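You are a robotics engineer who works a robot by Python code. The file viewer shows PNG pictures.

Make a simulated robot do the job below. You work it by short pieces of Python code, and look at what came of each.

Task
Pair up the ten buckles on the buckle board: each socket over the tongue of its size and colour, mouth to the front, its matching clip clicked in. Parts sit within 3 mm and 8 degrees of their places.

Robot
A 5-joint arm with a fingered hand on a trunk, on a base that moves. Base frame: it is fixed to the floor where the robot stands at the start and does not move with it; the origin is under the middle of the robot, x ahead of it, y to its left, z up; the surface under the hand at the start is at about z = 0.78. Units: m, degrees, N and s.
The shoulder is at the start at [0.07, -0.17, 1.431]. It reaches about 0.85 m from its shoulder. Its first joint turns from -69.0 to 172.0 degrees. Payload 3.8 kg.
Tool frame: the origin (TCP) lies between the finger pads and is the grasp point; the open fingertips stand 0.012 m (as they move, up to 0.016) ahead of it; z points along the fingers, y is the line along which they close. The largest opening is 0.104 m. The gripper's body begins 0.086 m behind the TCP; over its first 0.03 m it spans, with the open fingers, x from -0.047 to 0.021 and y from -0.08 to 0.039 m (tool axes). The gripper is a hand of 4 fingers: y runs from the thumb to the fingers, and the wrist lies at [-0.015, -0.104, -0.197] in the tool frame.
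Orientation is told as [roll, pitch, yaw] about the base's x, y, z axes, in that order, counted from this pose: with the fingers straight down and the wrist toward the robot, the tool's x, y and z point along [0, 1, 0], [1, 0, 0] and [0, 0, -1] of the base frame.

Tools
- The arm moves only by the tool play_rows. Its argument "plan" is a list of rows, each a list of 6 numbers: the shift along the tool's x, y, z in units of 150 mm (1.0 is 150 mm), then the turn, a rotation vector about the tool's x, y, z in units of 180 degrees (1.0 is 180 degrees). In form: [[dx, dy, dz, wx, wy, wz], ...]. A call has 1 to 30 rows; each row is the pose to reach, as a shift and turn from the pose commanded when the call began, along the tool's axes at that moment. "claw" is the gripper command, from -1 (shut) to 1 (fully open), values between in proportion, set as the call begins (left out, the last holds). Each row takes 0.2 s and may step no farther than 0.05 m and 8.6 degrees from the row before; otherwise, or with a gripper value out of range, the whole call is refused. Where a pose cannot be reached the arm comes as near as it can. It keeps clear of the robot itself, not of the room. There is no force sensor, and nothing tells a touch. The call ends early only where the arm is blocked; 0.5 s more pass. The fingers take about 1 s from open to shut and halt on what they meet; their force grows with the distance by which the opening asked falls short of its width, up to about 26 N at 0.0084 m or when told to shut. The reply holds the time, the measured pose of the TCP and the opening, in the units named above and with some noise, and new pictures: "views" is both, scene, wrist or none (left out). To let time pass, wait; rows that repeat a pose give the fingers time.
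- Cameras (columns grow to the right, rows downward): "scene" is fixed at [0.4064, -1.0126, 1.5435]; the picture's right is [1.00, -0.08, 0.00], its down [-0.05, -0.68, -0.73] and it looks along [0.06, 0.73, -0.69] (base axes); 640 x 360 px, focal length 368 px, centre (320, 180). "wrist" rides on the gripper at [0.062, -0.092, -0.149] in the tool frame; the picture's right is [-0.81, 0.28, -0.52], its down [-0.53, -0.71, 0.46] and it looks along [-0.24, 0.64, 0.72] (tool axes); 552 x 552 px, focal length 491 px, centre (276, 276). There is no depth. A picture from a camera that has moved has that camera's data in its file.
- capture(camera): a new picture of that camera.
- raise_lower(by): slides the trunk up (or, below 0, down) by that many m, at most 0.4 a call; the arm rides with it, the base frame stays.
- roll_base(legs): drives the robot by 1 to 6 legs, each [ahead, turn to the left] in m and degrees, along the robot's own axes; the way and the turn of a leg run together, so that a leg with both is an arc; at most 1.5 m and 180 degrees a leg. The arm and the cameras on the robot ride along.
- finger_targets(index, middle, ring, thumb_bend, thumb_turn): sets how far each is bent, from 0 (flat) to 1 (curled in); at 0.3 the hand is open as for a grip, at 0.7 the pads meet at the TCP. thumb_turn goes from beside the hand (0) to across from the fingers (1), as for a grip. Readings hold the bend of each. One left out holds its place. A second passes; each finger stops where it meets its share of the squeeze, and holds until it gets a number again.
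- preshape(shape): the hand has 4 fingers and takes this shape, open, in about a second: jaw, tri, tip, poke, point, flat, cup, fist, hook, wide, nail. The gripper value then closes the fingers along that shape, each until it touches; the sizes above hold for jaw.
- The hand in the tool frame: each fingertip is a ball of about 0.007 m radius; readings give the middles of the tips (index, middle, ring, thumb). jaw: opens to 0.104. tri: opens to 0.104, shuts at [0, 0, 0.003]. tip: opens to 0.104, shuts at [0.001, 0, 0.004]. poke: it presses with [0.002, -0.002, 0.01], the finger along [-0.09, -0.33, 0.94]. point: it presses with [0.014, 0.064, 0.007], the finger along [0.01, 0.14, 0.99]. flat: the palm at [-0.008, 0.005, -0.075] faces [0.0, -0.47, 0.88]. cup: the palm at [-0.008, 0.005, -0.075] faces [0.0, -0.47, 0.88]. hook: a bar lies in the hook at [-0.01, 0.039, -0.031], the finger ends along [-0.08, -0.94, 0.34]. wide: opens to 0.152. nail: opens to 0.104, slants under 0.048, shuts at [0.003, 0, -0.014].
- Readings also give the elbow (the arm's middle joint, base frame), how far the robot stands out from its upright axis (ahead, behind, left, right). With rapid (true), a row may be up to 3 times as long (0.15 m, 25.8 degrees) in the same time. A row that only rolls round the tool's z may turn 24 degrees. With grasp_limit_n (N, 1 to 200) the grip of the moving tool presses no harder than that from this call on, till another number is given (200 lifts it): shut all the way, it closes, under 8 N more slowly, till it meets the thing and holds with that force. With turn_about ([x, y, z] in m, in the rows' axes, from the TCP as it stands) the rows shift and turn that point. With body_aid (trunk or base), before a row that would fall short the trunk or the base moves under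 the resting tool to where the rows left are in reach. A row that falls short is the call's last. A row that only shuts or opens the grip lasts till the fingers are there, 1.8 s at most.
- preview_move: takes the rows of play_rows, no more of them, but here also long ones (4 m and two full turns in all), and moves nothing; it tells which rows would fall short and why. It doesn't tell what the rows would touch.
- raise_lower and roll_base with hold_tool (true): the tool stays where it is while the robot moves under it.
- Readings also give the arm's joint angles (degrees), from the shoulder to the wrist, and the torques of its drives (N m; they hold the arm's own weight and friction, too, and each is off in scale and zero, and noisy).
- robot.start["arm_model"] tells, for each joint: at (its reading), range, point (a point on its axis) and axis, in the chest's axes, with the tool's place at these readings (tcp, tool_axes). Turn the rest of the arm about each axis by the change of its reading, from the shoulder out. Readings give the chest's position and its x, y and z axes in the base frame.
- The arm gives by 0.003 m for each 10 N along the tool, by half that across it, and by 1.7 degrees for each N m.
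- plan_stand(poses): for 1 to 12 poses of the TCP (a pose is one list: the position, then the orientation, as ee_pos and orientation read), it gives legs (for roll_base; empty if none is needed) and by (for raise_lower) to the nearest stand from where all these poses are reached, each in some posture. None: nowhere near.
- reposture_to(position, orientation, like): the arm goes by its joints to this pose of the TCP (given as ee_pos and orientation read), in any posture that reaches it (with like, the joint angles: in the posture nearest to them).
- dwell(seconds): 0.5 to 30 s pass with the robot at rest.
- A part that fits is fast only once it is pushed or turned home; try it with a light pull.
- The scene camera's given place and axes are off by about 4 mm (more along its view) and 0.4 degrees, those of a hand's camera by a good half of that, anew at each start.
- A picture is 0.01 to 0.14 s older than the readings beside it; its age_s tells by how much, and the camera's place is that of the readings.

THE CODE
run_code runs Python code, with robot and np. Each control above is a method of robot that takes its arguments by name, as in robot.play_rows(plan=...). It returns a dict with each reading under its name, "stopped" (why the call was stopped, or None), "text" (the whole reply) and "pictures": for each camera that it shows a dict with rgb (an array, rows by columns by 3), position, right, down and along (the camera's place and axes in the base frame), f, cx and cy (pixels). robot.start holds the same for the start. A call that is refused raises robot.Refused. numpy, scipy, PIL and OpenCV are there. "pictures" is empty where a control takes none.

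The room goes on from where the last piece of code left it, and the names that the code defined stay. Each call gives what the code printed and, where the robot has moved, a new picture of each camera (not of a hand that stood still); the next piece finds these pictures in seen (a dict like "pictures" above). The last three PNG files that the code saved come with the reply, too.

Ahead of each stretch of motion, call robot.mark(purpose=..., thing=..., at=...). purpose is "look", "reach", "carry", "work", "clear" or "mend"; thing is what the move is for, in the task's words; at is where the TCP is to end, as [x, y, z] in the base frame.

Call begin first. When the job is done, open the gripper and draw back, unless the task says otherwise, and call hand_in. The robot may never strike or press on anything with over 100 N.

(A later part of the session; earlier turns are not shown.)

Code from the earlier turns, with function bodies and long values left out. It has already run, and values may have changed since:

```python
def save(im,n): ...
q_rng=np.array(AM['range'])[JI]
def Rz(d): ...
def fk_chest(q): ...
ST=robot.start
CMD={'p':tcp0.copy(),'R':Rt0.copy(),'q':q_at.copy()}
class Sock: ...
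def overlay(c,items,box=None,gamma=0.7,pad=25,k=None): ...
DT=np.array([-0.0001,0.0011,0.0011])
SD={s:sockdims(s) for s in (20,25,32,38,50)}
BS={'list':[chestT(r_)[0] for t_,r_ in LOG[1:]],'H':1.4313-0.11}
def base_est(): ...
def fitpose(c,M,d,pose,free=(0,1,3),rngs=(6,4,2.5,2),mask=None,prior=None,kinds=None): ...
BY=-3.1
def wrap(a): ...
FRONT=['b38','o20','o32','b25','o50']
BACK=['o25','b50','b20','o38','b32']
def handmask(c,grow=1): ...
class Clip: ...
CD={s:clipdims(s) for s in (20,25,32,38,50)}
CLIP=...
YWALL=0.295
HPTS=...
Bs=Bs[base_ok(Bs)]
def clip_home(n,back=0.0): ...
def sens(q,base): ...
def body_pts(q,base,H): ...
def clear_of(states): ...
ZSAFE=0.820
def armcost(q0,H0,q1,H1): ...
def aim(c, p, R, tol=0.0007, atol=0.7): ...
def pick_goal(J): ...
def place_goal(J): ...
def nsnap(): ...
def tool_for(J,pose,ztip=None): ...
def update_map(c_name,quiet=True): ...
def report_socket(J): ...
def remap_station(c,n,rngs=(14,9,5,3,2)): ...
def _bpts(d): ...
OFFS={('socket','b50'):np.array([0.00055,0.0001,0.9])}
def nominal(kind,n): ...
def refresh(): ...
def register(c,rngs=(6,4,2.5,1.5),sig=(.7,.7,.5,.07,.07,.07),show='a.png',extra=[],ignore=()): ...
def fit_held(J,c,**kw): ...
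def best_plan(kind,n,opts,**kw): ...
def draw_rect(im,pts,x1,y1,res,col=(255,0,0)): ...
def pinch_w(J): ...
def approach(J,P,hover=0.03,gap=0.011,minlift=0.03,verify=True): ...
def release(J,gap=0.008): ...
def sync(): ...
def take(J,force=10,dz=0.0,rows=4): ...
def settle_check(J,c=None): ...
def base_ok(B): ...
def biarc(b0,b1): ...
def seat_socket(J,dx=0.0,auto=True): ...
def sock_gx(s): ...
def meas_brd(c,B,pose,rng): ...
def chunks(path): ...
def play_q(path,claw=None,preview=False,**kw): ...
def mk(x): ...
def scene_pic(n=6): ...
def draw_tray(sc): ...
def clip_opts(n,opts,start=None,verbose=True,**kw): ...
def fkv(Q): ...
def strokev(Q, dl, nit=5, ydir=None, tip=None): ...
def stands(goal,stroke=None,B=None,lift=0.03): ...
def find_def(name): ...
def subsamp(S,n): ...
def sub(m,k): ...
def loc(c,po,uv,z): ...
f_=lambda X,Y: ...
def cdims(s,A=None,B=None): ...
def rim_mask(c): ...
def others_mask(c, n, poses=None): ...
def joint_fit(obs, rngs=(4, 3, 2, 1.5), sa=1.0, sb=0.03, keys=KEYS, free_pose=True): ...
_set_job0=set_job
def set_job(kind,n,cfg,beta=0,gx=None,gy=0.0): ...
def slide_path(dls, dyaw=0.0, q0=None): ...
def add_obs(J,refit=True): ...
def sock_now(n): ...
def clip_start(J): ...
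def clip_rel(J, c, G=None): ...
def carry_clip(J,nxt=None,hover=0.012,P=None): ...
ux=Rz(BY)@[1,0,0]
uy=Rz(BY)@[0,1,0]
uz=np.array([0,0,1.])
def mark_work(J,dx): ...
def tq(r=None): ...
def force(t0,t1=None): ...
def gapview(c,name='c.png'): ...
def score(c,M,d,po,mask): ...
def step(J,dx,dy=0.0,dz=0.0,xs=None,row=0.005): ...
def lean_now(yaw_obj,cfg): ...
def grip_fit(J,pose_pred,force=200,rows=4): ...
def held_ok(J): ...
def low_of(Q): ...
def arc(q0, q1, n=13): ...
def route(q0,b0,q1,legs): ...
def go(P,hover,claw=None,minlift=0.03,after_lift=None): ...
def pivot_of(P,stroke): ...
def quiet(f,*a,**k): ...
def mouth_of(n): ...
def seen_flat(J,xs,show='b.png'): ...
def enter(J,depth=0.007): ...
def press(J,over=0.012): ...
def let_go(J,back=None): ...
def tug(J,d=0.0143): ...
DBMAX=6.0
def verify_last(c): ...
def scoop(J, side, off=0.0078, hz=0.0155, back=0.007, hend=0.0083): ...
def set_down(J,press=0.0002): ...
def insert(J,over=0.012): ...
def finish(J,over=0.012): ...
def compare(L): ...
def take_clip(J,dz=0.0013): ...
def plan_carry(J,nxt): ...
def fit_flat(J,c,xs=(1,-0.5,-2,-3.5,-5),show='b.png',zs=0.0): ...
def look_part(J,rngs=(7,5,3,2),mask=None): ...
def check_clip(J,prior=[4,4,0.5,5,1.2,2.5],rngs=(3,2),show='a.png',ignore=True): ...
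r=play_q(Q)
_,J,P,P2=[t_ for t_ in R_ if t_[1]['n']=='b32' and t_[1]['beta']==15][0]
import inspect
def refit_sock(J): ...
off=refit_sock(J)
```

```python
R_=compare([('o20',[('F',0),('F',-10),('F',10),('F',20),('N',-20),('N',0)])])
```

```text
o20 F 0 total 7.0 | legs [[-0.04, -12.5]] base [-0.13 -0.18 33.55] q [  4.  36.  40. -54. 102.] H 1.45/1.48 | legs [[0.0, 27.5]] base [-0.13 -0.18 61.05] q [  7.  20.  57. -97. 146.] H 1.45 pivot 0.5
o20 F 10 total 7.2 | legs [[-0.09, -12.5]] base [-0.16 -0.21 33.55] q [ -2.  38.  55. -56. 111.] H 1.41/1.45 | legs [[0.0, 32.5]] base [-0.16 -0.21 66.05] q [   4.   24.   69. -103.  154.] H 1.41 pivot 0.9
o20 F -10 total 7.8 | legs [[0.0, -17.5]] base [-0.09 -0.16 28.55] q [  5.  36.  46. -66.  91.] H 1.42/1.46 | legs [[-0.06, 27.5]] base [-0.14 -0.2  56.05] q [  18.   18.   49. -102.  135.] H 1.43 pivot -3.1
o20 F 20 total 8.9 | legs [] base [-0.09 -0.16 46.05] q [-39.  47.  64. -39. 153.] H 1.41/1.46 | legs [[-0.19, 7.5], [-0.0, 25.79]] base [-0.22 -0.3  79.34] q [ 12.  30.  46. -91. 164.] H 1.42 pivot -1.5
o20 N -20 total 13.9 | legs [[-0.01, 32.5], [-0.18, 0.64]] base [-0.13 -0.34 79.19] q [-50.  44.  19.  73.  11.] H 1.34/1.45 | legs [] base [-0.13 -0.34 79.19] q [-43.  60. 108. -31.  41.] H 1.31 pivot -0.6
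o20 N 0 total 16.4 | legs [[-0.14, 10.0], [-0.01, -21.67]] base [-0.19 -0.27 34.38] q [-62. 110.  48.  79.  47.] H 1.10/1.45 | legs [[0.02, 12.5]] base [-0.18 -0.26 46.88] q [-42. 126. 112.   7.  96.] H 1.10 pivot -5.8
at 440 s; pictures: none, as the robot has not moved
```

```python
for n in FRONT+BACK:
    h=clip_home(n); s=int(n[1:]); print(n,np.round([h[:3]@ux,h[:3]@uy],4),'W',round(CD[s]['W'],4), 'Lp',round(CD[s]['Lp'],4))
print(CD[20],CD[32],CD[25])
```

```text
b38 [ 0.3973 -0.0353] W 0.0459 Lp 0.0296
o20 [ 0.4063 -0.1023] W 0.0277 Lp 0.0206
o32 [ 0.4003 -0.1665] W 0.0398 Lp 0.0266
b25 [ 0.4038 -0.2331] W 0.0327 Lp 0.0231
o50 [ 0.3912 -0.3086] W 0.058 Lp 0.0356
o25 [ 0.5491 -0.0287] W 0.0327 Lp 0.0231
b50 [ 0.5365 -0.1042] W 0.058 Lp 0.0356
b20 [ 0.5517 -0.1775] W 0.0277 Lp 0.0206
o38 [ 0.5426 -0.2445] W 0.0459 Lp 0.0296
b32 [ 0.5456 -0.3177] W 0.0398 Lp 0.0266
{'W': np.float64(0.027688960241716215), 'Lb': np.float64(0.024156009841682403), 'H': np.float64(0.010250005234008387), 'ws': np.float64(0.004056392061319781), 'b0': np.float64(0.005156462917328568), 'b1': np.float64(0.005280244958575298), 'bm': np.float64(0.004347401291838833), 'Lp': np.float64(0.02057922652521505), 'Lc': np.float64(0.017138997920309044), 'yi': np.float64(0.005407272278466298), 'wp': np.float64(7.88699793606633e-05), 'wc': np.float64(0.0026379458298533783), 'zp': np.float64(0.002294613292133292), 'xb': np.float64(0.0074688037773273114), 'hb': np.float64(0.00337742431070743)} {'W': np.float64(0.039811383769354045), 'Lb': np.float64(0.028344769030346748), 'H': np.float64(0.01131014529564373), 'ws': np.float64(0.004052575627303248), 'b0': np.float64(0.005169152053365912), 'b1': np.float64(0.005179306195458564), 'bm': np.float64(0.004297202103886334), 'Lp': np.float64(0.02657716748839929), 'Lc':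 np.float64(0.02207224500850111), 'yi': np.float64(0.005678368220396654), 'wp': np.float64(0.0013468370172753093), 'wc': np.float64(0.0028801261032837893), 'zp': np.float64(0.0021330437721801708), 'xb': np.float64(0.009456334440832636), 'hb': np.float64(0.002462212212029363)} {'W': np.float64(0.03273997004489865), 'Lb': np.float64(0.025901326170292546), 'H': np.float64(0.01069173025968978), 'ws': np.float64(0.004054801880479559), 'b0': np.float64(0.005161750057344128), 'b1': np.float64(0.0052381871406099925), 'bm': np.float64(0.004326484963525292), 'Lp': np.float64(0.023078368593208484), 'Lc': np.float64(0.01919451754038907), 'yi': np.float64(0.00552022892093728), 'wp': np.float64(0.0006071895784917658), 'wc': np.float64(0.0027388542771160495), 'zp': np.float64(0.0022272926588194912), 'xb': np.float64(0.008296941553787863), 'hb': np.float64(0.0029960859362582353)}
at 440 s; pictures: none, as the robot has not moved
```

```python
_,J,P,P2=R_[0]
print(J['n'],J['cfg'],J['beta'])
approach(J,P,minlift=0.03,gap=0.012)
```

```text
o20 F 0
CHECK black 32 mm clip clip - home mm [-0.24  0.02 -0.01] yaw 2.1 tilt [ 0.2 -1.1] rms 0.60 n 52 scores [28, 27, 28, 16, 16]
base [-0.1272 -0.1844 33.4437] miss [ 0.0018  0.     -0.1067]
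z cmd 0.8267 ee [0.4371, -0.5448, 0.8255] [-0.1, -0.1, -74.2] w 0.0378 tips [-0.0007, 0.0272, 0.004] [-0.0003, -0.0266, 0.0027] tq [ 4.15 13.41  3.21  0.09  0.  ] dq [-0.16  0.08  0.38 -0.38  0.04]
fit [ 0.4485 -0.5429  0.7858 15.0307] moved mm [1.0415 0.4589] deg -0.8 rms 0.39 n 151 [95, 96, 95, 55, 44, 31, 96, 66, 53]
at 446 s; pictures: scene, wrist, c.png, a.png
```

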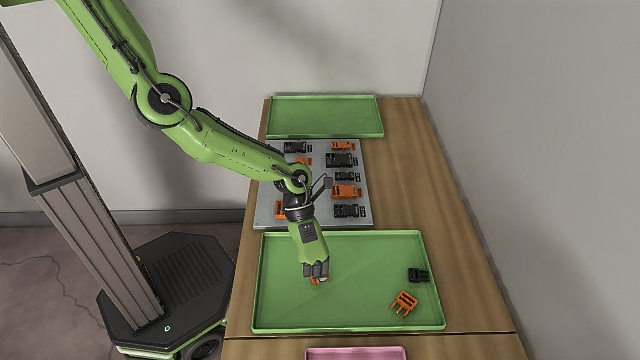

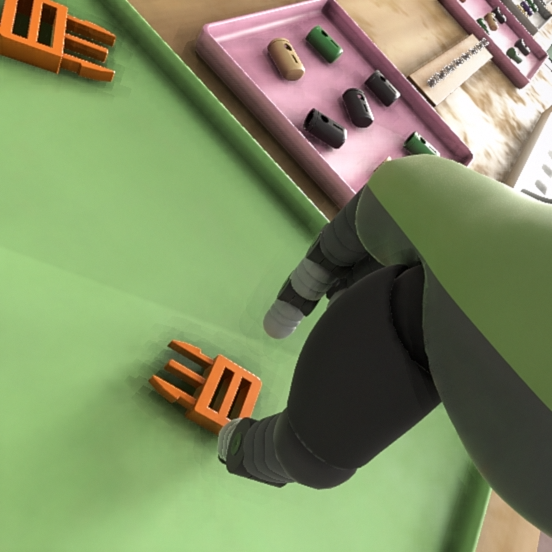

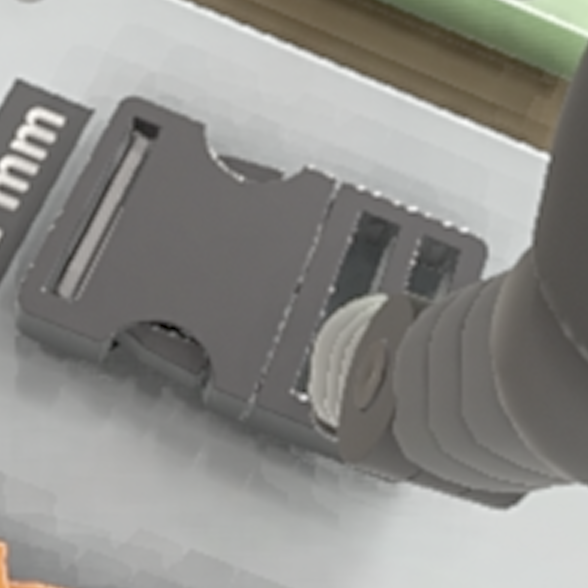

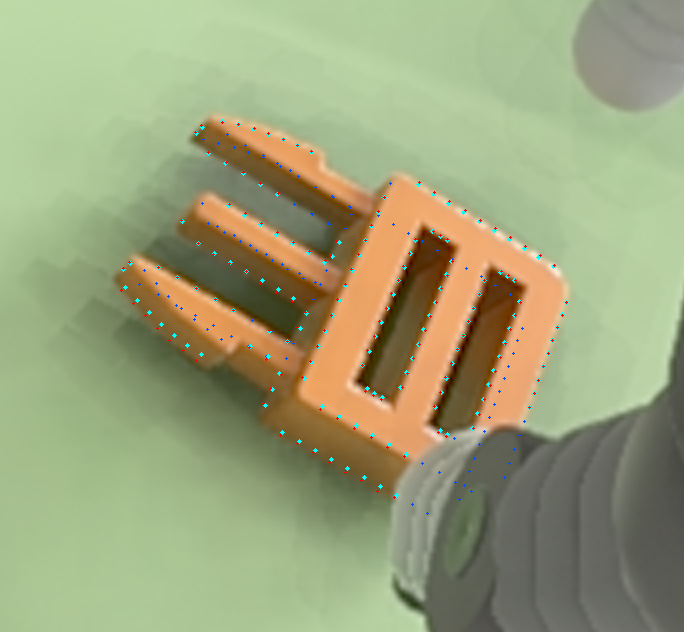

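```python
c=J['c']; R2=[]
for dx in (-0.004,0,0.004):
    for dy in (-0.004,0,0.004):
        p=CLIP['o32'].copy(); p[0]+=dx; p[1]+=dy
        po,m=fitpose(c,Clip,CD[32],p,rngs=(7,5,3,2)); R2.append((score(c,Clip,CD[32],po,handmask(c)),po,m))
R2.sort(key=lambda t:-t[0]); print([(round(s),np.round(p,4).tolist()) for s,p,m in R2[:4]])
save(overlay(c,[(Clip,CD[32],R2[0][1],R2[0][2])],k=6),'d.png')
take_clip(J,0.0015)
print(held_ok(J))
```

```text
[(92, [0.6245, -0.6311, 0.7858, -136.5703]), (91, [0.6245, -0.6311, 0.7858, -136.6205]), (78, [0.622, -0.6285, 0.7858, -136.1099]), (74, [0.6222, -0.6286, 0.7858, -136.6594])]
aim: shift mm [  1.7478  -0.3267 -27.4969] yaw -0.77 tilt [ 0.1374 -0.0602]
z cmd 0.7992 ee [0.4384, -0.5458, 0.7966] [-0.1, 0.0, -75.1] w 0.0378 tips [-0.0007, 0.0272, 0.004] [-0.0003, -0.0266, 0.0027] tq [ 4.18 12.65  3.28  0.11  0.06] dq [-0.03  0.06 -0.08 -0.06 -0.13]
z cmd 0.7992 ee [0.4386, -0.546, 0.7963] [-0.1, 0.0, -75.1] w 0.0188 tips [-0.0002, 0.018, 0.0043] [0.0005, -0.0184, 0.0026] tq [ 4.16 13.18  3.39  0.05  0.04] dq [ 0.07 -0.04 -0.18  0.04 -0.13]
expected [-10.7   0.  -11.5] [-180.    -0.    -0.1]
scores [70, 69, 57, 56, 41]
held mm [-10.7   0.2 -11.2] deg [-180.1   -0.5    0.7] rms 0.47 n 117 [0.12 0.17 0.25 0.28 0.34 0.46]
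held True
True
at 449 s; pictures: scene, wrist, d.png, b.png
```

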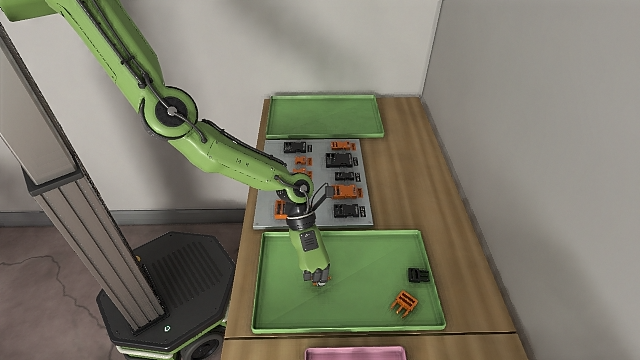

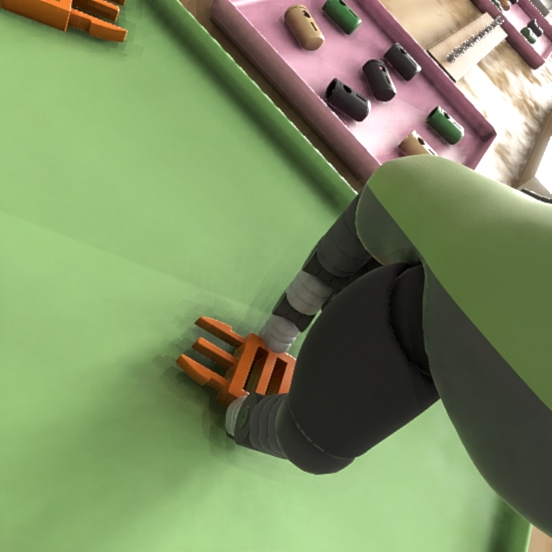

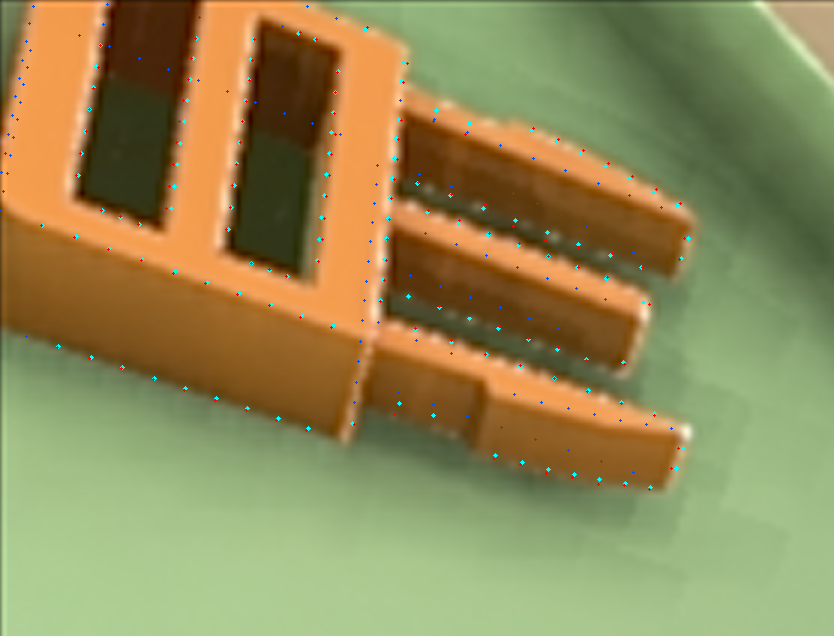

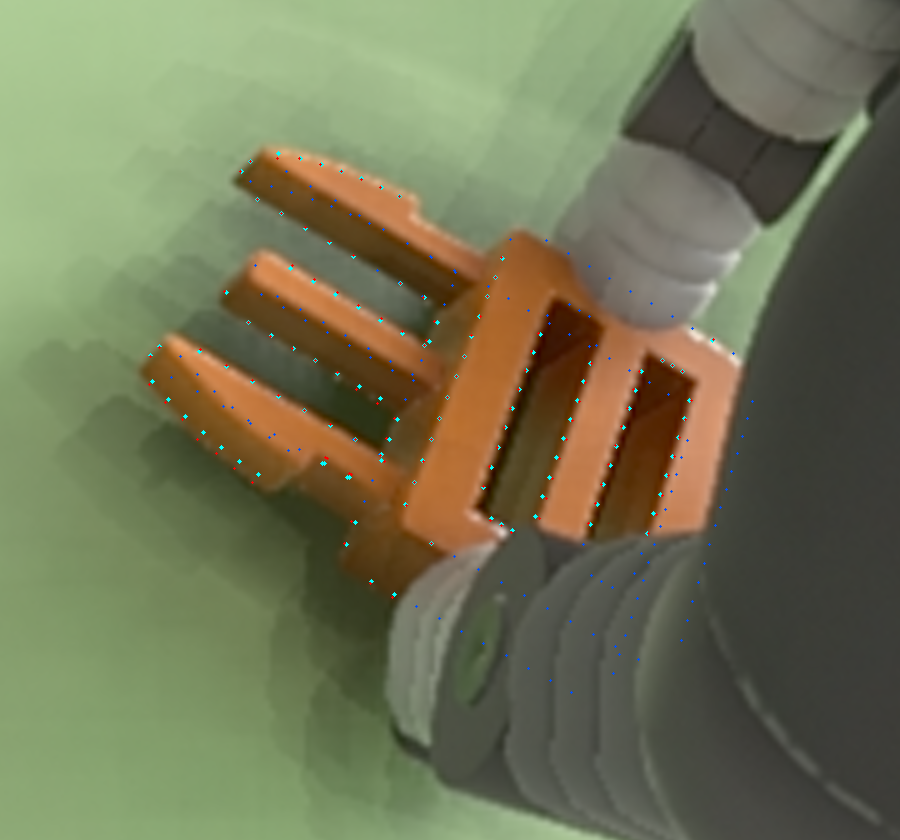

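```python
CLIP['o32']=R2[0][1]
Jkeep=J
for nxt in [('o32','N',25),('b25','N',-25),None]:
    print(nxt); Pc=plan_carry(J,nxt) if nxt else None
```

```text
('o32', 'N', 25)
cost 11.8 (3.0) legs [[0.0, 27.5]] base [-0.1278 -0.1846 60.9305] q [  6.5  19.8  59.6 -98.5 146. ] H 1.449 Hc 1.481 base wall 0.058 sens [array([ 0.314, -1.436]), np.float64(-0.008), np.float64(8.313)]
pivot 0.7
('b25', 'N', -25)
cost 16.4 (3.5) legs [[0.075, 25.0]] base [-0.076  -0.1311 58.4305] q [  -6.    18.6   76.4 -102.7  148.1] H 1.444 Hc 1.481 base wall 0.058 sens [array([ 0.927, -1.578]), np.float64(-0.009), np.float64(9.638)]
pivot 1.9
None
at 449 s; pictures: none, as the robot has not moved
```

```python
Pc=plan_carry(J,('o32','N',25))
carry_clip(J,P=Pc,hover=0.014)
```

```text
cost 11.8 (3.0) legs [[0.0, 27.5]] base [-0.1278 -0.1846 60.9305] q [  6.5  19.8  59.6 -98.5 146. ] H 1.449 Hc 1.481 base wall 0.058 sens [array([ 0.314, -1.436]), np.float64(-0.008), np.float64(8.313)]
pivot 0.7
base [-0.1278 -0.1829 61.0795] miss [-0.      0.0017  0.149 ]
z cmd 0.8190 ee [0.3652, -0.1236, 0.8169] [-0.3, -0.1, -93.2] w 0.0192 tips [-0.0002, 0.018, 0.0043] [-0.0006, -0.0178, 0.0026] tq [ 6.1   7.19  4.88 -0.45  0.  ] dq [ 0.06 -0.03 -0.13 -0.07 -0.12]
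scores [62, 61, 60, 59, 54]
held mm [-10.4  -0.8 -10.3] deg [-176.7   -1.6   -0.3] rms 0.59 n 113 [0.15 0.23 0.34 0.35 0.41 0.59]
register dv [-0.17 -0.79 -1.1   0.02  0.04  0.06] sd [0.06 0.14 0.22] rms 0.20 {'o20': 64, 'o32': 72, 'b25': 8, 'o50': 56, 'B': 4, 'sb25': 88, 'so20': 80}
face - mouth mm [-25.33   0.    12.09] prong tips [-4.79  1.25 12.11] yaw 3.48 (socket -1.10) pitch up 0.1 roll -1.6
pivot over the stroke [0.5766]
at 455 s; pictures: scene, wrist, a.png
```

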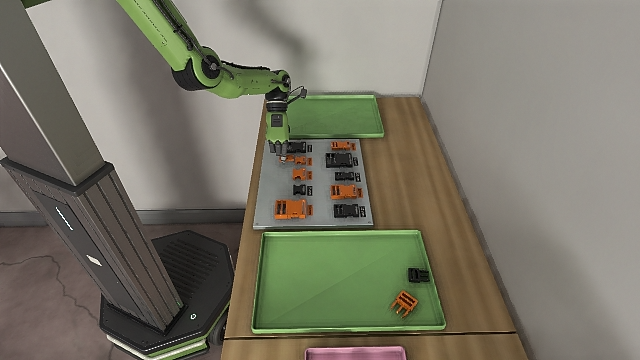

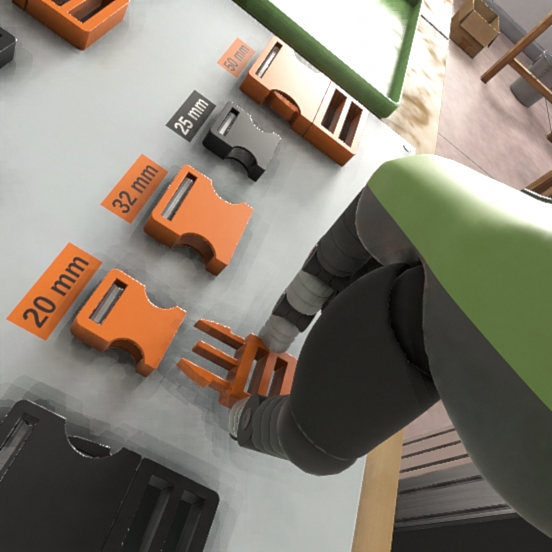

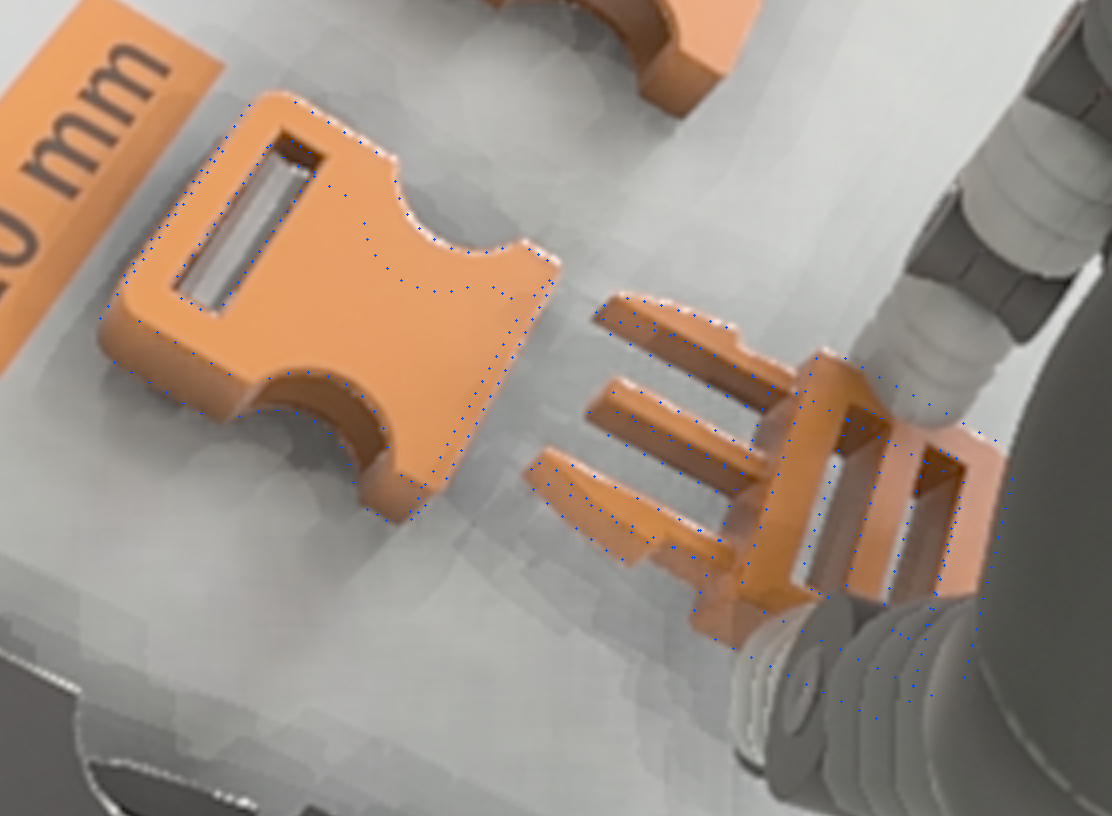

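```python
off32=refit_sock({'c':J['c'],'n':'o32','s':32}); print(off32)
import shutil
OFFS['socket','o32']=off32; refresh()
print(insert(J))
```

```text
[-0.07 -0.42] yaw 0.83 rms 0.36 n 82
[-0.06 -0.42] yaw 0.8 rms 0.35 n 82
[-0.06 -0.42] yaw 0.81 rms 0.35 n 82
[-0.04 -0.41] yaw 0.85 rms 0.32 n 96
[-0.     -0.0004  0.8459]
aim: shift mm [  0.0478   0.839  -11.8446] yaw -2.83 tilt [ 0. -0.]
z cmd 0.8072 ee [0.3649, -0.124, 0.8047] [0.0, -0.1, -95.9] w 0.0192 tips [-0.0002, 0.018, 0.0043] [-0.0014, -0.0175, 0.0034] tq [ 6.52  7.42  4.02 -0.25 -0.01] dq [-0.03  0.1   0.07 -0.16 -0.21]
scores [69, 59, 58, 49, 43]
held mm [-10.5  -0.  -11. ] deg [-178.9   -0.2    1. ] rms 0.49 n 115 [0.15 0.23 0.35 0.32 0.41 0.55]
register dv [-0.6  -0.49 -0.97  0.05  0.07  0.05] sd [0.05 0.15 0.21] rms 0.23 {'o20': 65, 'o32': 72, 'b25': 3, 'o50': 51, 'B': 11, 'sb25': 89, 'so32': 96}
face - mouth mm [-25.45  -1.04  -0.03] prong tips [-4.88 -1.59 -0.44] yaw -1.53 (socket -1.10) pitch up -1.1 roll -0.3
enter: gap 4.9 dy 1.4 dz -0.2 dyaw 0.0
force [-0.1 -0.   0.8] ee [0.3762, -0.1227, 0.8039]
clip - home mm [-14.03   1.18   0.12] yaw -1.4 tilt [0.  0.9] rms 0.50 n 83 scores [48, 48, 48, 41, 41, 40]
entered True
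pressed: force [16.8  0.7 -3.7] pivot -0.9 ee [0.3934, -0.1253, 0.8043] tips [-0.0002, 0.018, 0.0043] [-0.004, -0.0181, 0.0024]
clip - home mm [ 0.37 -0.17  0.04] yaw 1.4 tilt [-0.3  1. ] rms 0.64 n 35 scores [21, 21, 10, 11, 12, 14, 12]
pulled 16.2: force [-1.9 -0.5 -1.2] ee [0.3888, -0.1241, 0.8047]
clip - home mm [-1.36  0.51  0.06] yaw 1.1 tilt [-0.2  2. ] rms 0.48 n 57 scores [27, 31, 31, 6, 22, 21, 17]
eased: force [ 3.6  1.6 -0.8]
z cmd 0.8070 ee [0.3934, -0.124, 0.8058] [-0.4, -0.2, -96.2] w 0.0376 tips [0.0006, 0.0246, 0.0039] [-0.0001, -0.0253, 0.0027] tq [ 6.95  7.29  4.12 -0.32  0.04] dq [ 0.09  0.07 -0.2   0.    0.19]
clip - home mm [-0.12  0.48  0.1 ] yaw -0.3 tilt [0.1 0.4] rms 0.55 n 50 scores [34, 34, 34, 15, 16]
True
at 464 s; pictures: scene, wrist, a.png, b.png
```

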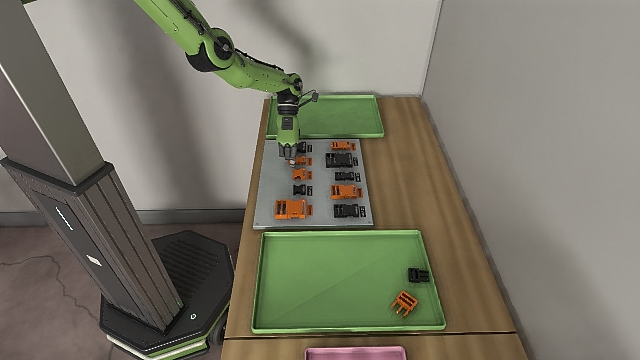

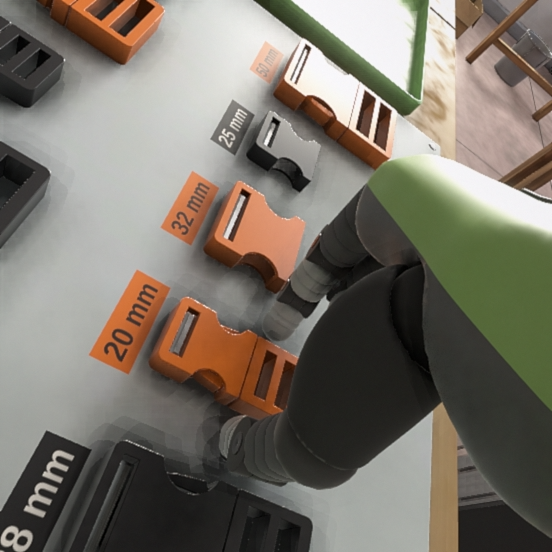

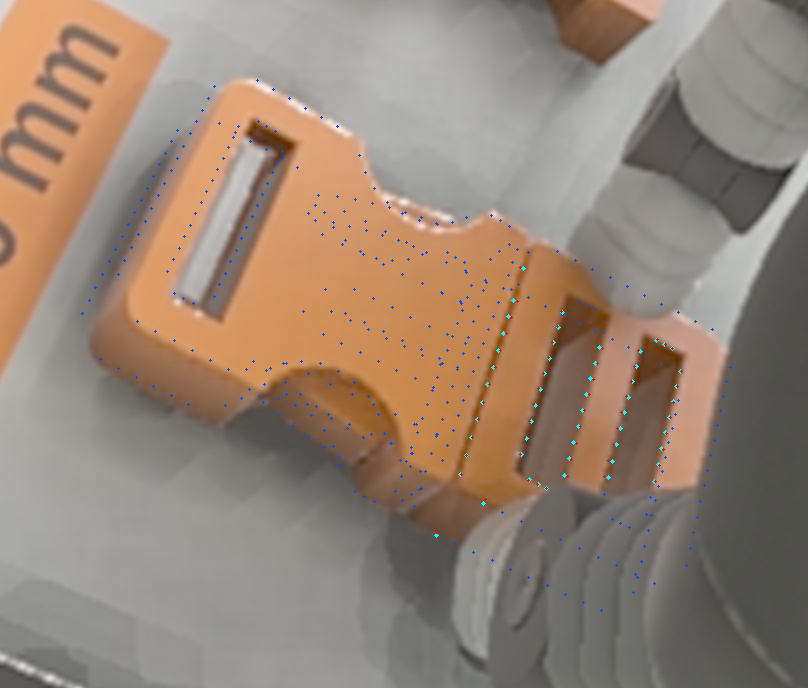

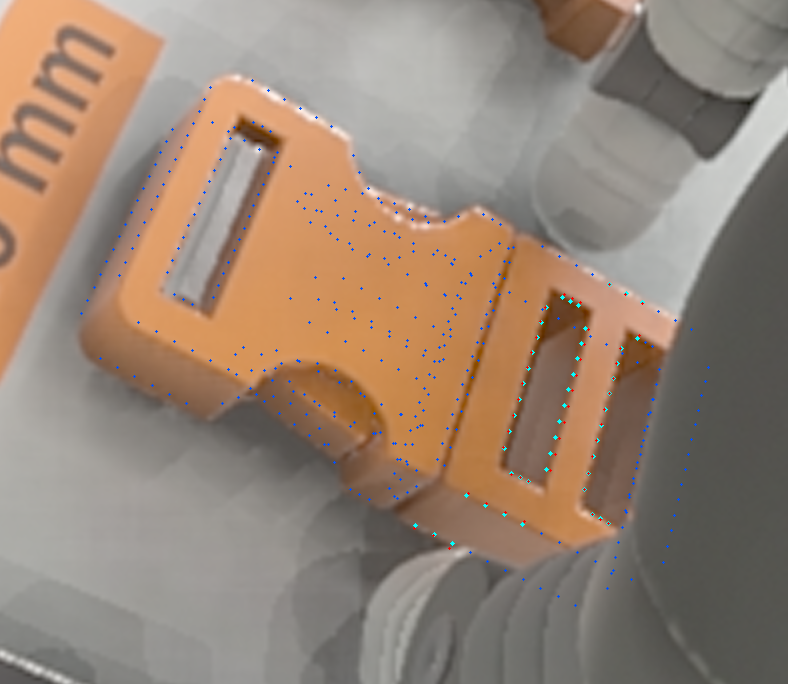

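```python
R_=compare([('o32',[('N',30),('N',25),('N',20),('N',10),('F',-30),('F',30)]),('b25',[('N',-30),('N',-20),('N',-10),('F',0),('F',20)])])
```

```text
at 464 s; pictures: none, as the robot has not moved
```

```python
print(DBMAX, CLIP)
clip_opts('o32',[('N',30),('N',25)]); clip_opts('b25',[('N',-30)])
```

```text
6.0 {'b25': array([ 0.6793, -0.5583,  0.7858, -8.9737]), 'o32': array([   0.6245,   -0.6311,    0.7858, -136.5703])}
o32 N 30 no pick
o32 N 25 no pick
b25 N -30 no pick
at 464 s; pictures: none, as the robot has not moved
```

```python
print('ZSAFE',ZSAFE,'YWALL',YWALL,'q',CMD['q'],'H',BS['H'],base_est(),q_rng)
def diag(n,cfg,b,top=6):
    Jx=set_job('clip',n,cfg,b); goal=pick_goal(Jx); g=(goal[0]-goal[1]@DT,goal[1]); b0,q0,H0=base_est(),CMD['q'].copy(),BS['H']
    S=stands(g,None,None,0.03); print(n,cfg,b,len(S))
    if not len(S): return
    Bq=Bs[S[:,0].astype(int)]; c,d1,t1,d2,t2=biarc(b0,Bq); c=c+armcost(q0,H0,S[:,1:6],S[:,6])
    for i in np.argsort(c)[:top]:
        q=S[i,1:6]; w,lo=clear_of([(qq,Bq[i]) for qq in arc(q0,q)])
        print('  c %.1f'%c[i],np.round(Bq[i],2),np.round(q),'H %.2f'%S[i,6],'wall %.2f Hc %.3f'%(w,ZSAFE-lo))
diag('o32','N',30); diag('b25','N',-30); diag('b25','F',0); diag('o32','F',0)
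```

```text
ZSAFE 0.82 YWALL 0.295 q [ 16.2076  20.6266  38.2026 -87.4033 145.2141] H 1.476276326676542 [-0.129  -0.1839 61.0727] [[ -66.  170.]
 [ -23.  147.]
 [   2.  144.]
 [-115.  115.]
 [-172.  172.]]
o32 N 30 1973
  c 8.7 [-0.08 -0.14 45.15] [-48.  74.  32.  19. 162.] H 1.18 wall -0.04 Hc 1.502
  c 8.7 [-0.11 -0.15 54.55] [-49.  70.  14.  31. 165.] H 1.16 wall 0.03 Hc 1.502
  c 8.8 [-0.09 -0.15 37.97] [-52.  84.  47.   8. 167.] H 1.17 wall -0.12 Hc 1.504
  c 8.9 [-0.12 -0.16 54.03] [-50.  71.  17.  28. 167.] H 1.16 wall 0.02 Hc 1.504
  c 8.9 [-0.08 -0.14 47.5 ] [-47.  71.  27.  22. 160.] H 1.19 wall -0.01 Hc 1.502
  c 8.9 [-0.09 -0.16 45.78] [-49.  75.  35.  15. 163.] H 1.19 wall -0.05 Hc 1.502
b25 N -30 2497
  c 13.0 [-0.04 -0.16 33.01] [-44.  95.  41.  59.  41.] H 1.07 wall -0.18 Hc 1.502
  c 13.4 [-0.04 -0.18 27.79] [-43. 101.  51.  53.  44.] H 1.06 wall -0.24 Hc 1.502
  c 13.5 [-0.04 -0.18 27.92] [-42. 102.  51.  53.  45.] H 1.05 wall -0.24 Hc 1.502
  c 13.5 [-0.15 -0.34 55.76] [-44.  86.  29.  54.  48.] H 1.10 wall -0.14 Hc 1.502
  c 13.5 [-0.04 -0.18 26.54] [-42. 103.  53.  52.  45.] H 1.05 wall -0.25 Hc 1.502
  c 13.5 [-0.06 -0.18 34.27] [-44.  95.  43.  56.  42.] H 1.08 wall -0.19 Hc 1.502
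b25 F 0 46
  c 10.7 [-0.04 -0.17 37.45] [ 40.  52.  20. -78.  96.] H 1.22 wall -0.14 Hc 1.502
  c 10.8 [-0.05 -0.17 40.06] [ 43.  55.  16. -77.  94.] H 1.20 wall -0.12 Hc 1.502
  c 13.2 [-0.05 -0.2  38.7 ] [ 39.  50.  23. -82.  98.] H 1.22 wall -0.16 Hc 1.502
  c 14.8 [-0.06 -0.21 43.18] [ 43.  55.  15. -78.  96.] H 1.21 wall -0.13 Hc 1.502
  c 1014.4 [-0.08 -0.56 65.5 ] [ 46.  48.  14. -92. 120.] H 1.23 wall -0.28 Hc 1.502
  c 1015.5 [-0.1  -0.52 63.85] [ 46.  52.  17. -93. 115.] H 1.20 wall -0.26 Hc 1.502
o32 F 0 11
  c 2017.6 [-0.07 -0.73 74.98] [-62. 100.  36.  85.  49.] H 1.10 wall -0.36 Hc 1.502
  c 2017.8 [-0.07 -0.73 74.93] [-62. 100.  34.  87.  50.] H 1.09 wall -0.36 Hc 1.502
  c 2017.9 [-0.07 -0.77 76.34] [-61. 102.  36.  85.  53.] H 1.08 wall -0.39 Hc 1.502
  c 2018.1 [-0.06 -0.72 71.01] [-62. 104.  40.  84.  50.] H 1.10 wall -0.38 Hc 1.502
  c 2018.6 [-0.07 -0.73 69.67] [-60. 107.  38.  87.  52.] H 1.07 wall -0.41 Hc 1.504
  c 2019.5 [-0.06 -0.74 65.92] [-57. 113.  43.  84.  56.] H 1.04 wall -0.45 Hc 1.502
at 464 s; pictures: none, as the robot has not moved
```

```python
Q,db=slide_path([uz*0.008,uz*0.02,uz*0.032]); print(np.round(Q,1),db)
for q in [CMD['q']]+list(Q):
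    P_,rad=body_pts(q,base_est(),BS['H']); print(np.round(fk_chest(q)[0],4), np.round((P_[:,2]-rad).min(),4))
st_=(base_est(),np.array(Q[-1]),BS['H'])
ALL=[]
for n,opts in [('o32',[('N',30),('N',25),('N',20)]),('b25',[('N',-30),('N',-20),('F',0)])]:
    ALL+=clip_opts(n,opts,start=st_)
```

```text
[[ 13.7  20.8  44.  -90.3 146.4]
 [ 11.   21.2  50.7 -93.9 147.7]
 [  8.9  21.6  56.3 -97.  148.7]] [1.1917 2.6208 3.8398]
[ 0.3055 -0.4272 -0.6682] 0.7939
[ 0.3054 -0.4271 -0.6602] 0.8016
[ 0.3054 -0.427  -0.6482] 0.8127
[ 0.3054 -0.4269 -0.6362] 0.824
o32 N 30 total 14.9 | legs [[0.0, -20.0], [0.11, -14.06]] base [-0.04 -0.12 27.01] q [-52.  91.  59.   4. 165.] H 1.16/1.47 base | legs [] base [-0.04 -0.12 27.01] q [-52. 123. 114.  35.  90.] H 1.12/1.21
o32 N 25 total 14.9 | legs [[0.14, -25.0]] base [-0.04 -0.08 36.07] q [-55.  83.  40.  16. 163.] H 1.17/1.47 base | legs [[-0.04, -2.5]] base [-0.08 -0.11 33.57] q [-60. 113. 104.  34.  80.] H 1.19/1.23
o32 N 20 total 15.5 | legs [[0.0, -25.0], [0.13, 8.19]] base [-0.03 -0.1  44.27] q [-58.  74.  37.  14. 161.] H 1.21/1.47 base | legs [[-0.14, 0.0]] base [-0.13 -0.19 44.27] q [-56. 108. 103.  27.  84.] H 1.19/1.26
b25 N -30 total 22.3 | legs [[-0.27, -55.0], [0.32, 32.63]] base [-0.05 -0.2  38.7 ] q [-44.  87.  45.  51.  37.] H 1.14/1.48 base | legs [[0.0, 0.0], [0.0, 0.0]] base [-0.05 -0.2  38.7 ] q [-53.  53. 131. -28.  -2.] H 1.26/1.30
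b25 N -20 total 24.0 | legs [[-0.27, -55.0], [0.33, 29.68]] base [-0.04 -0.21 35.75] q [-49.  98.  43.  61.  51.] H 1.09/1.47 base | legs [[-0.15, 2.5]] base [-0.16 -0.3  38.25] q [-42. 119. 131. -23.  71.] H 1.11/1.15
b25 F 0 total 19.3 | legs [[-0.21, -30.0], [0.28, 6.38]] base [-0.04 -0.17 37.45] q [ 40.  52.  20. -78.  96.] H 1.22/1.47 base | legs [[0.0, 15.0]] base [-0.04 -0.17 52.45] q [ -20.   20.   95. -106.  147.] H 1.41/1.45
at 464 s; pictures: none, as the robot has not moved
```

```python
print(np.round(HPTS,3))
def endstate(P2,Jx):
    return (P2['base'],P2['q'],P2['H'])
for tot,Jx,Px,P2 in ALL:
    other='b25' if Jx['n']=='o32' else 'o32'
    opts=[('N',-30),('N',-20),('N',-10),('F',0),('F',10),('F',-10)] if other=='b25' else [('N',30),('N',25),('N',20)]
    if (Jx['n'],Jx['beta']) in [('o32',30),('o32',25),('b25',0)]:
        print('AFTER',Jx['n'],Jx['cfg'],Jx['beta'],'%.1f'%tot)
        clip_opts(other,opts,start=endstate(P2,Jx))
```

```text
[[-0.01  -0.02  -0.09   0.05 ]
 [-0.012  0.035 -0.055  0.035]
 [ 0.062 -0.092 -0.149  0.03 ]
 [ 0.     0.04   0.     0.012]
 [ 0.    -0.045  0.     0.012]
 [-0.015 -0.104 -0.197  0.055]]
AFTER o32 N 30 14.9
b25 N -30 total 15.4 | legs [[0.01, 47.5], [-0.23, -19.2]] base [-0.13 -0.32 55.32] q [-43.  82.  33.  52.  43.] H 1.14/1.20 base | legs [[0.0, 0.0], [0.0, 0.0]] base [-0.13 -0.32 55.32] q [-43.  54. 123. -35.  11.] H 1.27/1.31
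b25 N -20 total 15.4 | legs [[0.01, 57.5], [-0.23, -22.62]] base [-0.1  -0.34 61.9 ] q [-48.  78.  23.  63.  51.] H 1.16/1.21 base | legs [[0.0, 0.0], [0.0, 0.0]] base [-0.1  -0.34 61.9 ] q [-49.  57. 119. -29.  25.] H 1.30/1.34
b25 N -10 no pick
b25 F 0 no pick
b25 F 10 total 12.5 | legs [[0.0, 7.5]] base [-0.04 -0.12 34.51] q [ 37.  51.  17. -64. 102.] H 1.25/1.29 base | legs [[0.0, 20.0]] base [-0.04 -0.12 54.51] q [ -33.   26.  105. -102.  160.] H 1.39/1.42
b25 F -10 no pick
AFTER o32 N 25 14.9
b25 N -30 total 17.5 | legs [[0.01, 60.0], [-0.24, -31.16]] base [-0.12 -0.33 62.42] q [-41.  73.  24.  55.  40.] H 1.18/1.24 arm | legs [[0.0, -7.5]] base [-0.12 -0.33 54.92] q [-43.  60. 131. -42.  18.] H 1.23/1.27
b25 N -20 total 17.3 | legs [[0.02, 70.0], [-0.25, -35.55]] base [-0.09 -0.34 68.02] q [-46.  70.  14.  68.  47.] H 1.19/1.23 arm | legs [[0.0, 0.0], [0.0, 0.0]] base [-0.09 -0.34 68.02] q [-44.  38. 102. -18.  11.] H 1.39/1.43
b25 N -10 no pick
b25 F 0 no pick
b25 F 10 total 11.6 | legs [[0.04, 0.0]] base [-0.04 -0.08 33.57] q [ 42.  54.  14. -63.  96.] H 1.21/1.26 base | legs [[0.02, 12.5]] base [-0.03 -0.07 46.07] q [ -37.   30.  116. -105.  155.] H 1.34/1.38
b25 F -10 no pick
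AFTER b25 F 0 19.3
o32 N 30 total 11.4 | legs [] base [-0.04 -0.17 52.45] q [-31.  56.  15.  23. 143.] H 1.30/1.44 base | legs [[-0.09, 0.0]] base [-0.09 -0.24 52.45] q [-58. 102. 103.  30.  90.] H 1.20/1.35
o32 N 25 total 10.6 | legs [] base [-0.04 -0.17 52.45] q [-41.  59.  29.  13. 149.] H 1.29/1.44 base | legs [[-0.1, 0.0]] base [-0.1  -0.26 52.45] q [-56. 103. 105.  24.  89.] H 1.20/1.34
o32 N 20 total 9.9 | legs [] base [-0.04 -0.17 52.45] q [-54.  65.  41.   5. 158.] H 1.27/1.44 base | legs [[-0.1, 0.0]] base [-0.1  -0.26 52.45] q [-57. 102. 108.  17.  85.] H 1.21/1.32
at 464 s; pictures: none, as the robot has not moved
```

```python
A2=clip_opts('b25',[('F',5),('F',10),('F',15),('F',20)],start=st_)
for tot,Jx,Px,P2 in A2[:2]:
    print('AFTER',Jx['n'],Jx['cfg'],Jx['beta'],'%.1f'%tot)
    clip_opts('o32',[('N',25),('N',20),('N',15),('N',10)],start=endstate(P2,Jx))
```

```text
b25 F 5 total 16.3 | legs [[-0.06, -25.0], [0.15, 0.0]] base [-0.04 -0.14 36.08] q [ 40.  53.  17. -70.  97.] H 1.22/1.47 base | legs [[0.0, 15.0]] base [-0.04 -0.14 51.08] q [ -27.   24.  103. -105.  151.] H 1.39/1.42
b25 F 10 total 14.9 | legs [[-0.0, -27.5], [0.11, 1.28]] base [-0.04 -0.13 34.85] q [ 37.  51.  17. -64. 102.] H 1.25/1.47 base | legs [[0.0, 17.5]] base [-0.04 -0.13 52.35] q [ -33.   27.  111. -107.  158.] H 1.36/1.40
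b25 F 15 total 14.5 | legs [[-0.0, -27.5], [0.11, 1.28]] base [-0.04 -0.13 34.85] q [ 33.  49.  17. -57. 108.] H 1.28/1.47 base | legs [[-0.04, 22.5]] base [-0.07 -0.16 57.35] q [ -31.   28.  109. -107.  164.] H 1.36/1.40
b25 F 20 total 14.2 | legs [[0.1, -27.5]] base [-0.06 -0.11 33.57] q [ 33.  50.  21. -56. 110.] H 1.25/1.47 base | legs [[-0.08, 22.5]] base [-0.11 -0.16 56.07] q [ -29.   33.  111. -110.  165.] H 1.33/1.37
AFTER b25 F 20 14.2
o32 N 25 total 12.7 | legs [[0.06, -12.5]] base [-0.07 -0.11 43.57] q [-56.  79.  34.  18. 166.] H 1.17/1.37 base | legs [[-0.08, -2.5]] base [-0.13 -0.16 41.07] q [-56. 111.  99.  37.  87.] H 1.17/1.22
o32 N 20 total 13.9 | legs [[0.1, -17.5]] base [-0.04 -0.08 38.57] q [-62.  83.  39.  16. 166.] H 1.17/1.37 base | legs [[-0.08, 0.0]] base [-0.1  -0.13 38.57] q [-60. 108. 103.  28.  77.] H 1.21/1.25
o32 N 15 total 17.4 | legs [[0.16, 70.0], [-0.3, -42.42]] base [-0.04 -0.29 83.65] q [-51.  42.  16.  11. 163.] H 1.34/1.38 arm | legs [] base [-0.04 -0.29 83.65] q [-63.  55.  96.  11.  60.] H 1.36/1.40
o32 N 10 total 16.2 | legs [[-0.2, 15.0], [0.05, -48.21]] base [-0.17 -0.3  22.86] q [ 54.  35.  16. -42.  49.] H 1.22/1.37 base | legs [[0.0, 35.0]] base [-0.17 -0.3  57.86] q [-54. 102. 103.  12.  84.] H 1.21/1.26
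AFTER b25 F 15 14.5
o32 N 25 total 10.6 | legs [] base [-0.07 -0.16 57.35] q [-49.  63.  18.  23. 159.] H 1.22/1.40 base | legs [[-0.12, 0.0]] base [-0.14 -0.26 57.35] q [-58.  98.  95.  31.  88.] H 1.22/1.27
o32 N 20 total 10.5 | legs [] base [-0.07 -0.16 57.35] q [-59.  67.  28.  17. 166.] H 1.22/1.40 base | legs [[-0.14, 0.0]] base [-0.15 -0.27 57.35] q [-57.  99.  98.  25.  86.] H 1.22/1.27
o32 N 15 total 15.1 | legs [[0.0, 67.5], [-0.14, -41.2]] base [-0.04 -0.29 83.65] q [-51.  42.  16.  11. 163.] H 1.34/1.41 arm | legs [] base [-0.04 -0.29 83.65] q [-63.  55.  96.  11.  60.] H 1.36/1.40
o32 N 10 total 14.9 | legs [[-0.17, 0.0], [-0.0, -34.5]] base [-0.17 -0.3  22.86] q [ 54.  35.  16. -42.  49.] H 1.22/1.40 base | legs [[0.0, 35.0]] base [-0.17 -0.3  57.86] q [-54. 102. 103.  12.  84.] H 1.21/1.26
at 464 s; pictures: none, as the robot has not moved
```

```python
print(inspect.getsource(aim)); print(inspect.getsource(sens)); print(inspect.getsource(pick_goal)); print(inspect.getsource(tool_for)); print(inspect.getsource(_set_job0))
r=robot.capture(camera='scene'); print(r['fingertips'])
for n,cfg,b in [('b25','F',15),('b25','F',10),('o32','N',25),('o32','N',20)]:
    Jx=set_job('clip',n,cfg,b)
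    for nm,g in (('pick',pick_goal(Jx)),('place',place_goal(Jx))):
        p,R=g; print(n,cfg,b,nm,'tcp',np.round(p,3),'tips',np.round([p+R@np.array(t) for t in r['fingertips']],3).tolist(),'cam',np.round(p+R@[0.062,-0.092,-0.149],3))
```

```text
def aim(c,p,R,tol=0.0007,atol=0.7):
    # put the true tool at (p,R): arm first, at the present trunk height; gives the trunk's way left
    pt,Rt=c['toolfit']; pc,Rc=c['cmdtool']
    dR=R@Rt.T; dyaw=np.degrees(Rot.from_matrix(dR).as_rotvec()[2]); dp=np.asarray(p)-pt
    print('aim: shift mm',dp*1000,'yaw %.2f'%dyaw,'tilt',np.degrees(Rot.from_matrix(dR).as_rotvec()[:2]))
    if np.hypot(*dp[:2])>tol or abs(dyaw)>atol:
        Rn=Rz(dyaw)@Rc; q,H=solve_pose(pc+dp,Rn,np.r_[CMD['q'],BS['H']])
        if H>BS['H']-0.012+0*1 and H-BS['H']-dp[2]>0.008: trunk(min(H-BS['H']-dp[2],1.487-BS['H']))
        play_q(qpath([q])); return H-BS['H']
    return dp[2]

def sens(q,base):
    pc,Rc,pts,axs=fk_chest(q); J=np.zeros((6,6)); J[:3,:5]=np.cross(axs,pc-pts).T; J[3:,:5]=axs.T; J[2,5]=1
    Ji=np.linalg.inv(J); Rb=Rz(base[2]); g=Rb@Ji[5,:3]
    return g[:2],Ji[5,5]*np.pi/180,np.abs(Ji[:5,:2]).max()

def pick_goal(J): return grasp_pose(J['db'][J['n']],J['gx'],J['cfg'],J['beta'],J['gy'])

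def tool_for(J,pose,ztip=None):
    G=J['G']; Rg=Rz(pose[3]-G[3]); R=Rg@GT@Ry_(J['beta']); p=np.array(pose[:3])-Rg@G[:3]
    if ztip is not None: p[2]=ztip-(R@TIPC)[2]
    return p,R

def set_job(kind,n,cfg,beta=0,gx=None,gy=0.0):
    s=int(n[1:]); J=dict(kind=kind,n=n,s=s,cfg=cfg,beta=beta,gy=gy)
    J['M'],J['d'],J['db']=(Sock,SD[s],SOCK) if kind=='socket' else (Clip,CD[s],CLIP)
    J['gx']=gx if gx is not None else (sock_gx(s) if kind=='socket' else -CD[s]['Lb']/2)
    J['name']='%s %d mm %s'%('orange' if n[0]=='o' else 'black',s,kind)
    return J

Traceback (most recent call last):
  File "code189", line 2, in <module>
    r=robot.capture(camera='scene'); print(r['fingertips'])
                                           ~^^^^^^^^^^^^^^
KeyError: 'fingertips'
at 464 s; pictures: none, as the robot has not moved
```

```python
print(ST['fingertips'])
for n,cfg,b in [('b25','F',15),('b25','F',10),('o32','N',25),('o32','N',20)]:
    Jx=set_job('clip',n,cfg,b)
    for nm,g in (('pick',pick_goal(Jx)),('place',place_goal(Jx))):
        p,R=g; print(n,cfg,b,nm,'tcp',np.round(p,3),'tips',np.round([p+R@np.array(t) for t in ST['fingertips']],3).tolist(),'cam',np.round(p+R@[0.062,-0.092,-0.149],3))
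def dq_for(P,goal):
    out=[]
    for dp,dy in [((0.003,0,0),0),((0,0.003,0),0),((0,0,0),2)]:
        Rb=Rz(P['base'][2])
        pc,Rc,pts,axs=fk_chest(P['q']); Jm=np.zeros((6,6)); Jm[:3,:5]=np.cross(axs,pc-pts).T; Jm[3:,:5]=axs.T; Jm[2,5]=1
        x=np.linalg.solve(Jm,np.r_[Rb.T@np.array(dp),0,0,np.radians(dy)]); out.append(np.round(np.r_[np.degrees(x[:5]),x[5]*1000],1).tolist())
    return out
for tot,Jx,Px,P2 in A2:
    print(Jx['beta'],'pick',np.round(Px['q']),dq_for(Px,None)); print('   place',np.round(P2['q']),dq_for(P2,None),'pivot',pivot_of(P2,ux*0.03))
```

```text
[[0.0006, 0.0246, 0.0039], [-0.0079, -0.0046, -0.0476], [-0.0248, -0.0071, -0.0557], [-0.0001, -0.0253, 0.0027]]
b25 F 15 pick tcp [ 0.668 -0.556  0.797] tips [[0.665, -0.581, 0.793], [0.649, -0.549, 0.841], [0.631, -0.543, 0.844], [0.672, -0.532, 0.794]] cam [ 0.703 -0.469  0.957]
b25 F 15 place tcp [ 0.352 -0.254  0.805] tips [[0.352, -0.278, 0.801], [0.332, -0.248, 0.849], [0.314, -0.244, 0.852], [0.354, -0.228, 0.802]] cam [ 0.379 -0.163  0.965]
b25 F 10 pick tcp [ 0.668 -0.556  0.797] tips [[0.665, -0.581, 0.793], [0.653, -0.549, 0.842], [0.635, -0.544, 0.847], [0.672, -0.532, 0.794]] cam [ 0.717 -0.471  0.954]
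b25 F 10 place tcp [ 0.352 -0.254  0.805] tips [[0.352, -0.278, 0.801], [0.337, -0.248, 0.85], [0.319, -0.245, 0.855], [0.354, -0.228, 0.802]] cam [ 0.393 -0.164  0.962]
o32 N 25 pick tcp [ 0.632 -0.624  0.796] tips [[0.65, -0.64, 0.793], [0.609, -0.639, 0.836], [0.594, -0.651, 0.836], [0.615, -0.605, 0.794]] cam [ 0.564 -0.562  0.958]
o32 N 25 place tcp [ 0.35  -0.187  0.804] tips [[0.35, -0.162, 0.801], [0.377, -0.193, 0.844], [0.396, -0.196, 0.844], [0.348, -0.212, 0.802]] cam [ 0.352 -0.279  0.966]
o32 N 20 pick tcp [ 0.632 -0.624  0.796] tips [[0.651, -0.64, 0.793], [0.612, -0.637, 0.838], [0.597, -0.648, 0.84], [0.615, -0.605, 0.794]] cam [ 0.574 -0.552  0.958]
o32 N 20 place tcp [ 0.35  -0.187  0.804] tips [[0.35, -0.162, 0.801], [0.373, -0.193, 0.847], [0.392, -0.196, 0.848], [0.348, -0.212, 0.802]] cam [ 0.338 -0.278  0.966]
20 pick [ 33.  50.  21. -56. 110.] [[0.5, 0.3, 0.3, -0.7, -0.5, -5.9], [-0.5, -0.3, 0.8, -0.5, 0.4, 1.7], [0.0, -0.3, -1.7, 3.0, -1.4, 7.4]]
   place [ -29.   33.  111. -110.  165.] [[0.4, -0.0, -1.0, 0.6, -0.2, 2.9], [0.3, -0.0, 0.6, -0.9, -0.2, -3.6], [-1.2, 0.9, 2.0, -0.1, -0.8, -7.3]] pivot 2.799635794643659
15 pick [ 33.  49.  17. -57. 108.] [[0.4, 0.3, 0.4, -0.7, -0.4, -5.4], [-0.4, -0.3, 0.7, -0.4, 0.4, 1.8], [-0.1, -0.3, -1.2, 2.6, -1.3, 6.4]]
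   place [ -31.   28.  109. -107.  164.] [[0.5, -0.0, -1.1, 0.7, -0.2, 3.6], [0.3, -0.0, 0.7, -0.9, -0.1, -3.6], [-1.3, 1.0, 2.7, -0.8, -0.9, -10.3]] pivot 3.023900759672021
10 pick [ 37.  51.  17. -64. 102.] [[0.4, 0.3, 0.7, -0.9, -0.4, -6.5], [-0.4, -0.3, 0.5, -0.3, 0.4, 2.2], [-0.2, -0.3, -1.3, 2.6, -1.2, 7.7]]
   place [ -33.   27.  111. -107.  158.] [[0.5, -0.0, -1.1, 0.7, -0.2, 3.7], [0.2, -0.0, 0.8, -1.0, -0.1, -4.0], [-1.3, 1.0, 2.8, -0.9, -0.9, -11.1]] pivot 3.150258197265846
5 pick [ 40.  53.  17. -70.  97.] [[0.4, 0.4, 0.9, -1.1, -0.5, -7.7], [-0.3, -0.3, 0.4, -0.2, 0.4, 2.5], [-0.3, -0.4, -1.3, 2.7, -1.1, 9.3]]
   place [ -27.   24.  103. -105.  151.] [[0.5, 0.0, -1.1, 0.7, -0.2, 3.5], [0.1, 0.0, 0.9, -1.1, -0.1, -4.4], [-1.3, 0.9, 3.4, -1.5, -1.1, -13.0]] pivot 2.9123661489375405
at 464 s; pictures: none, as the robot has not moved
```

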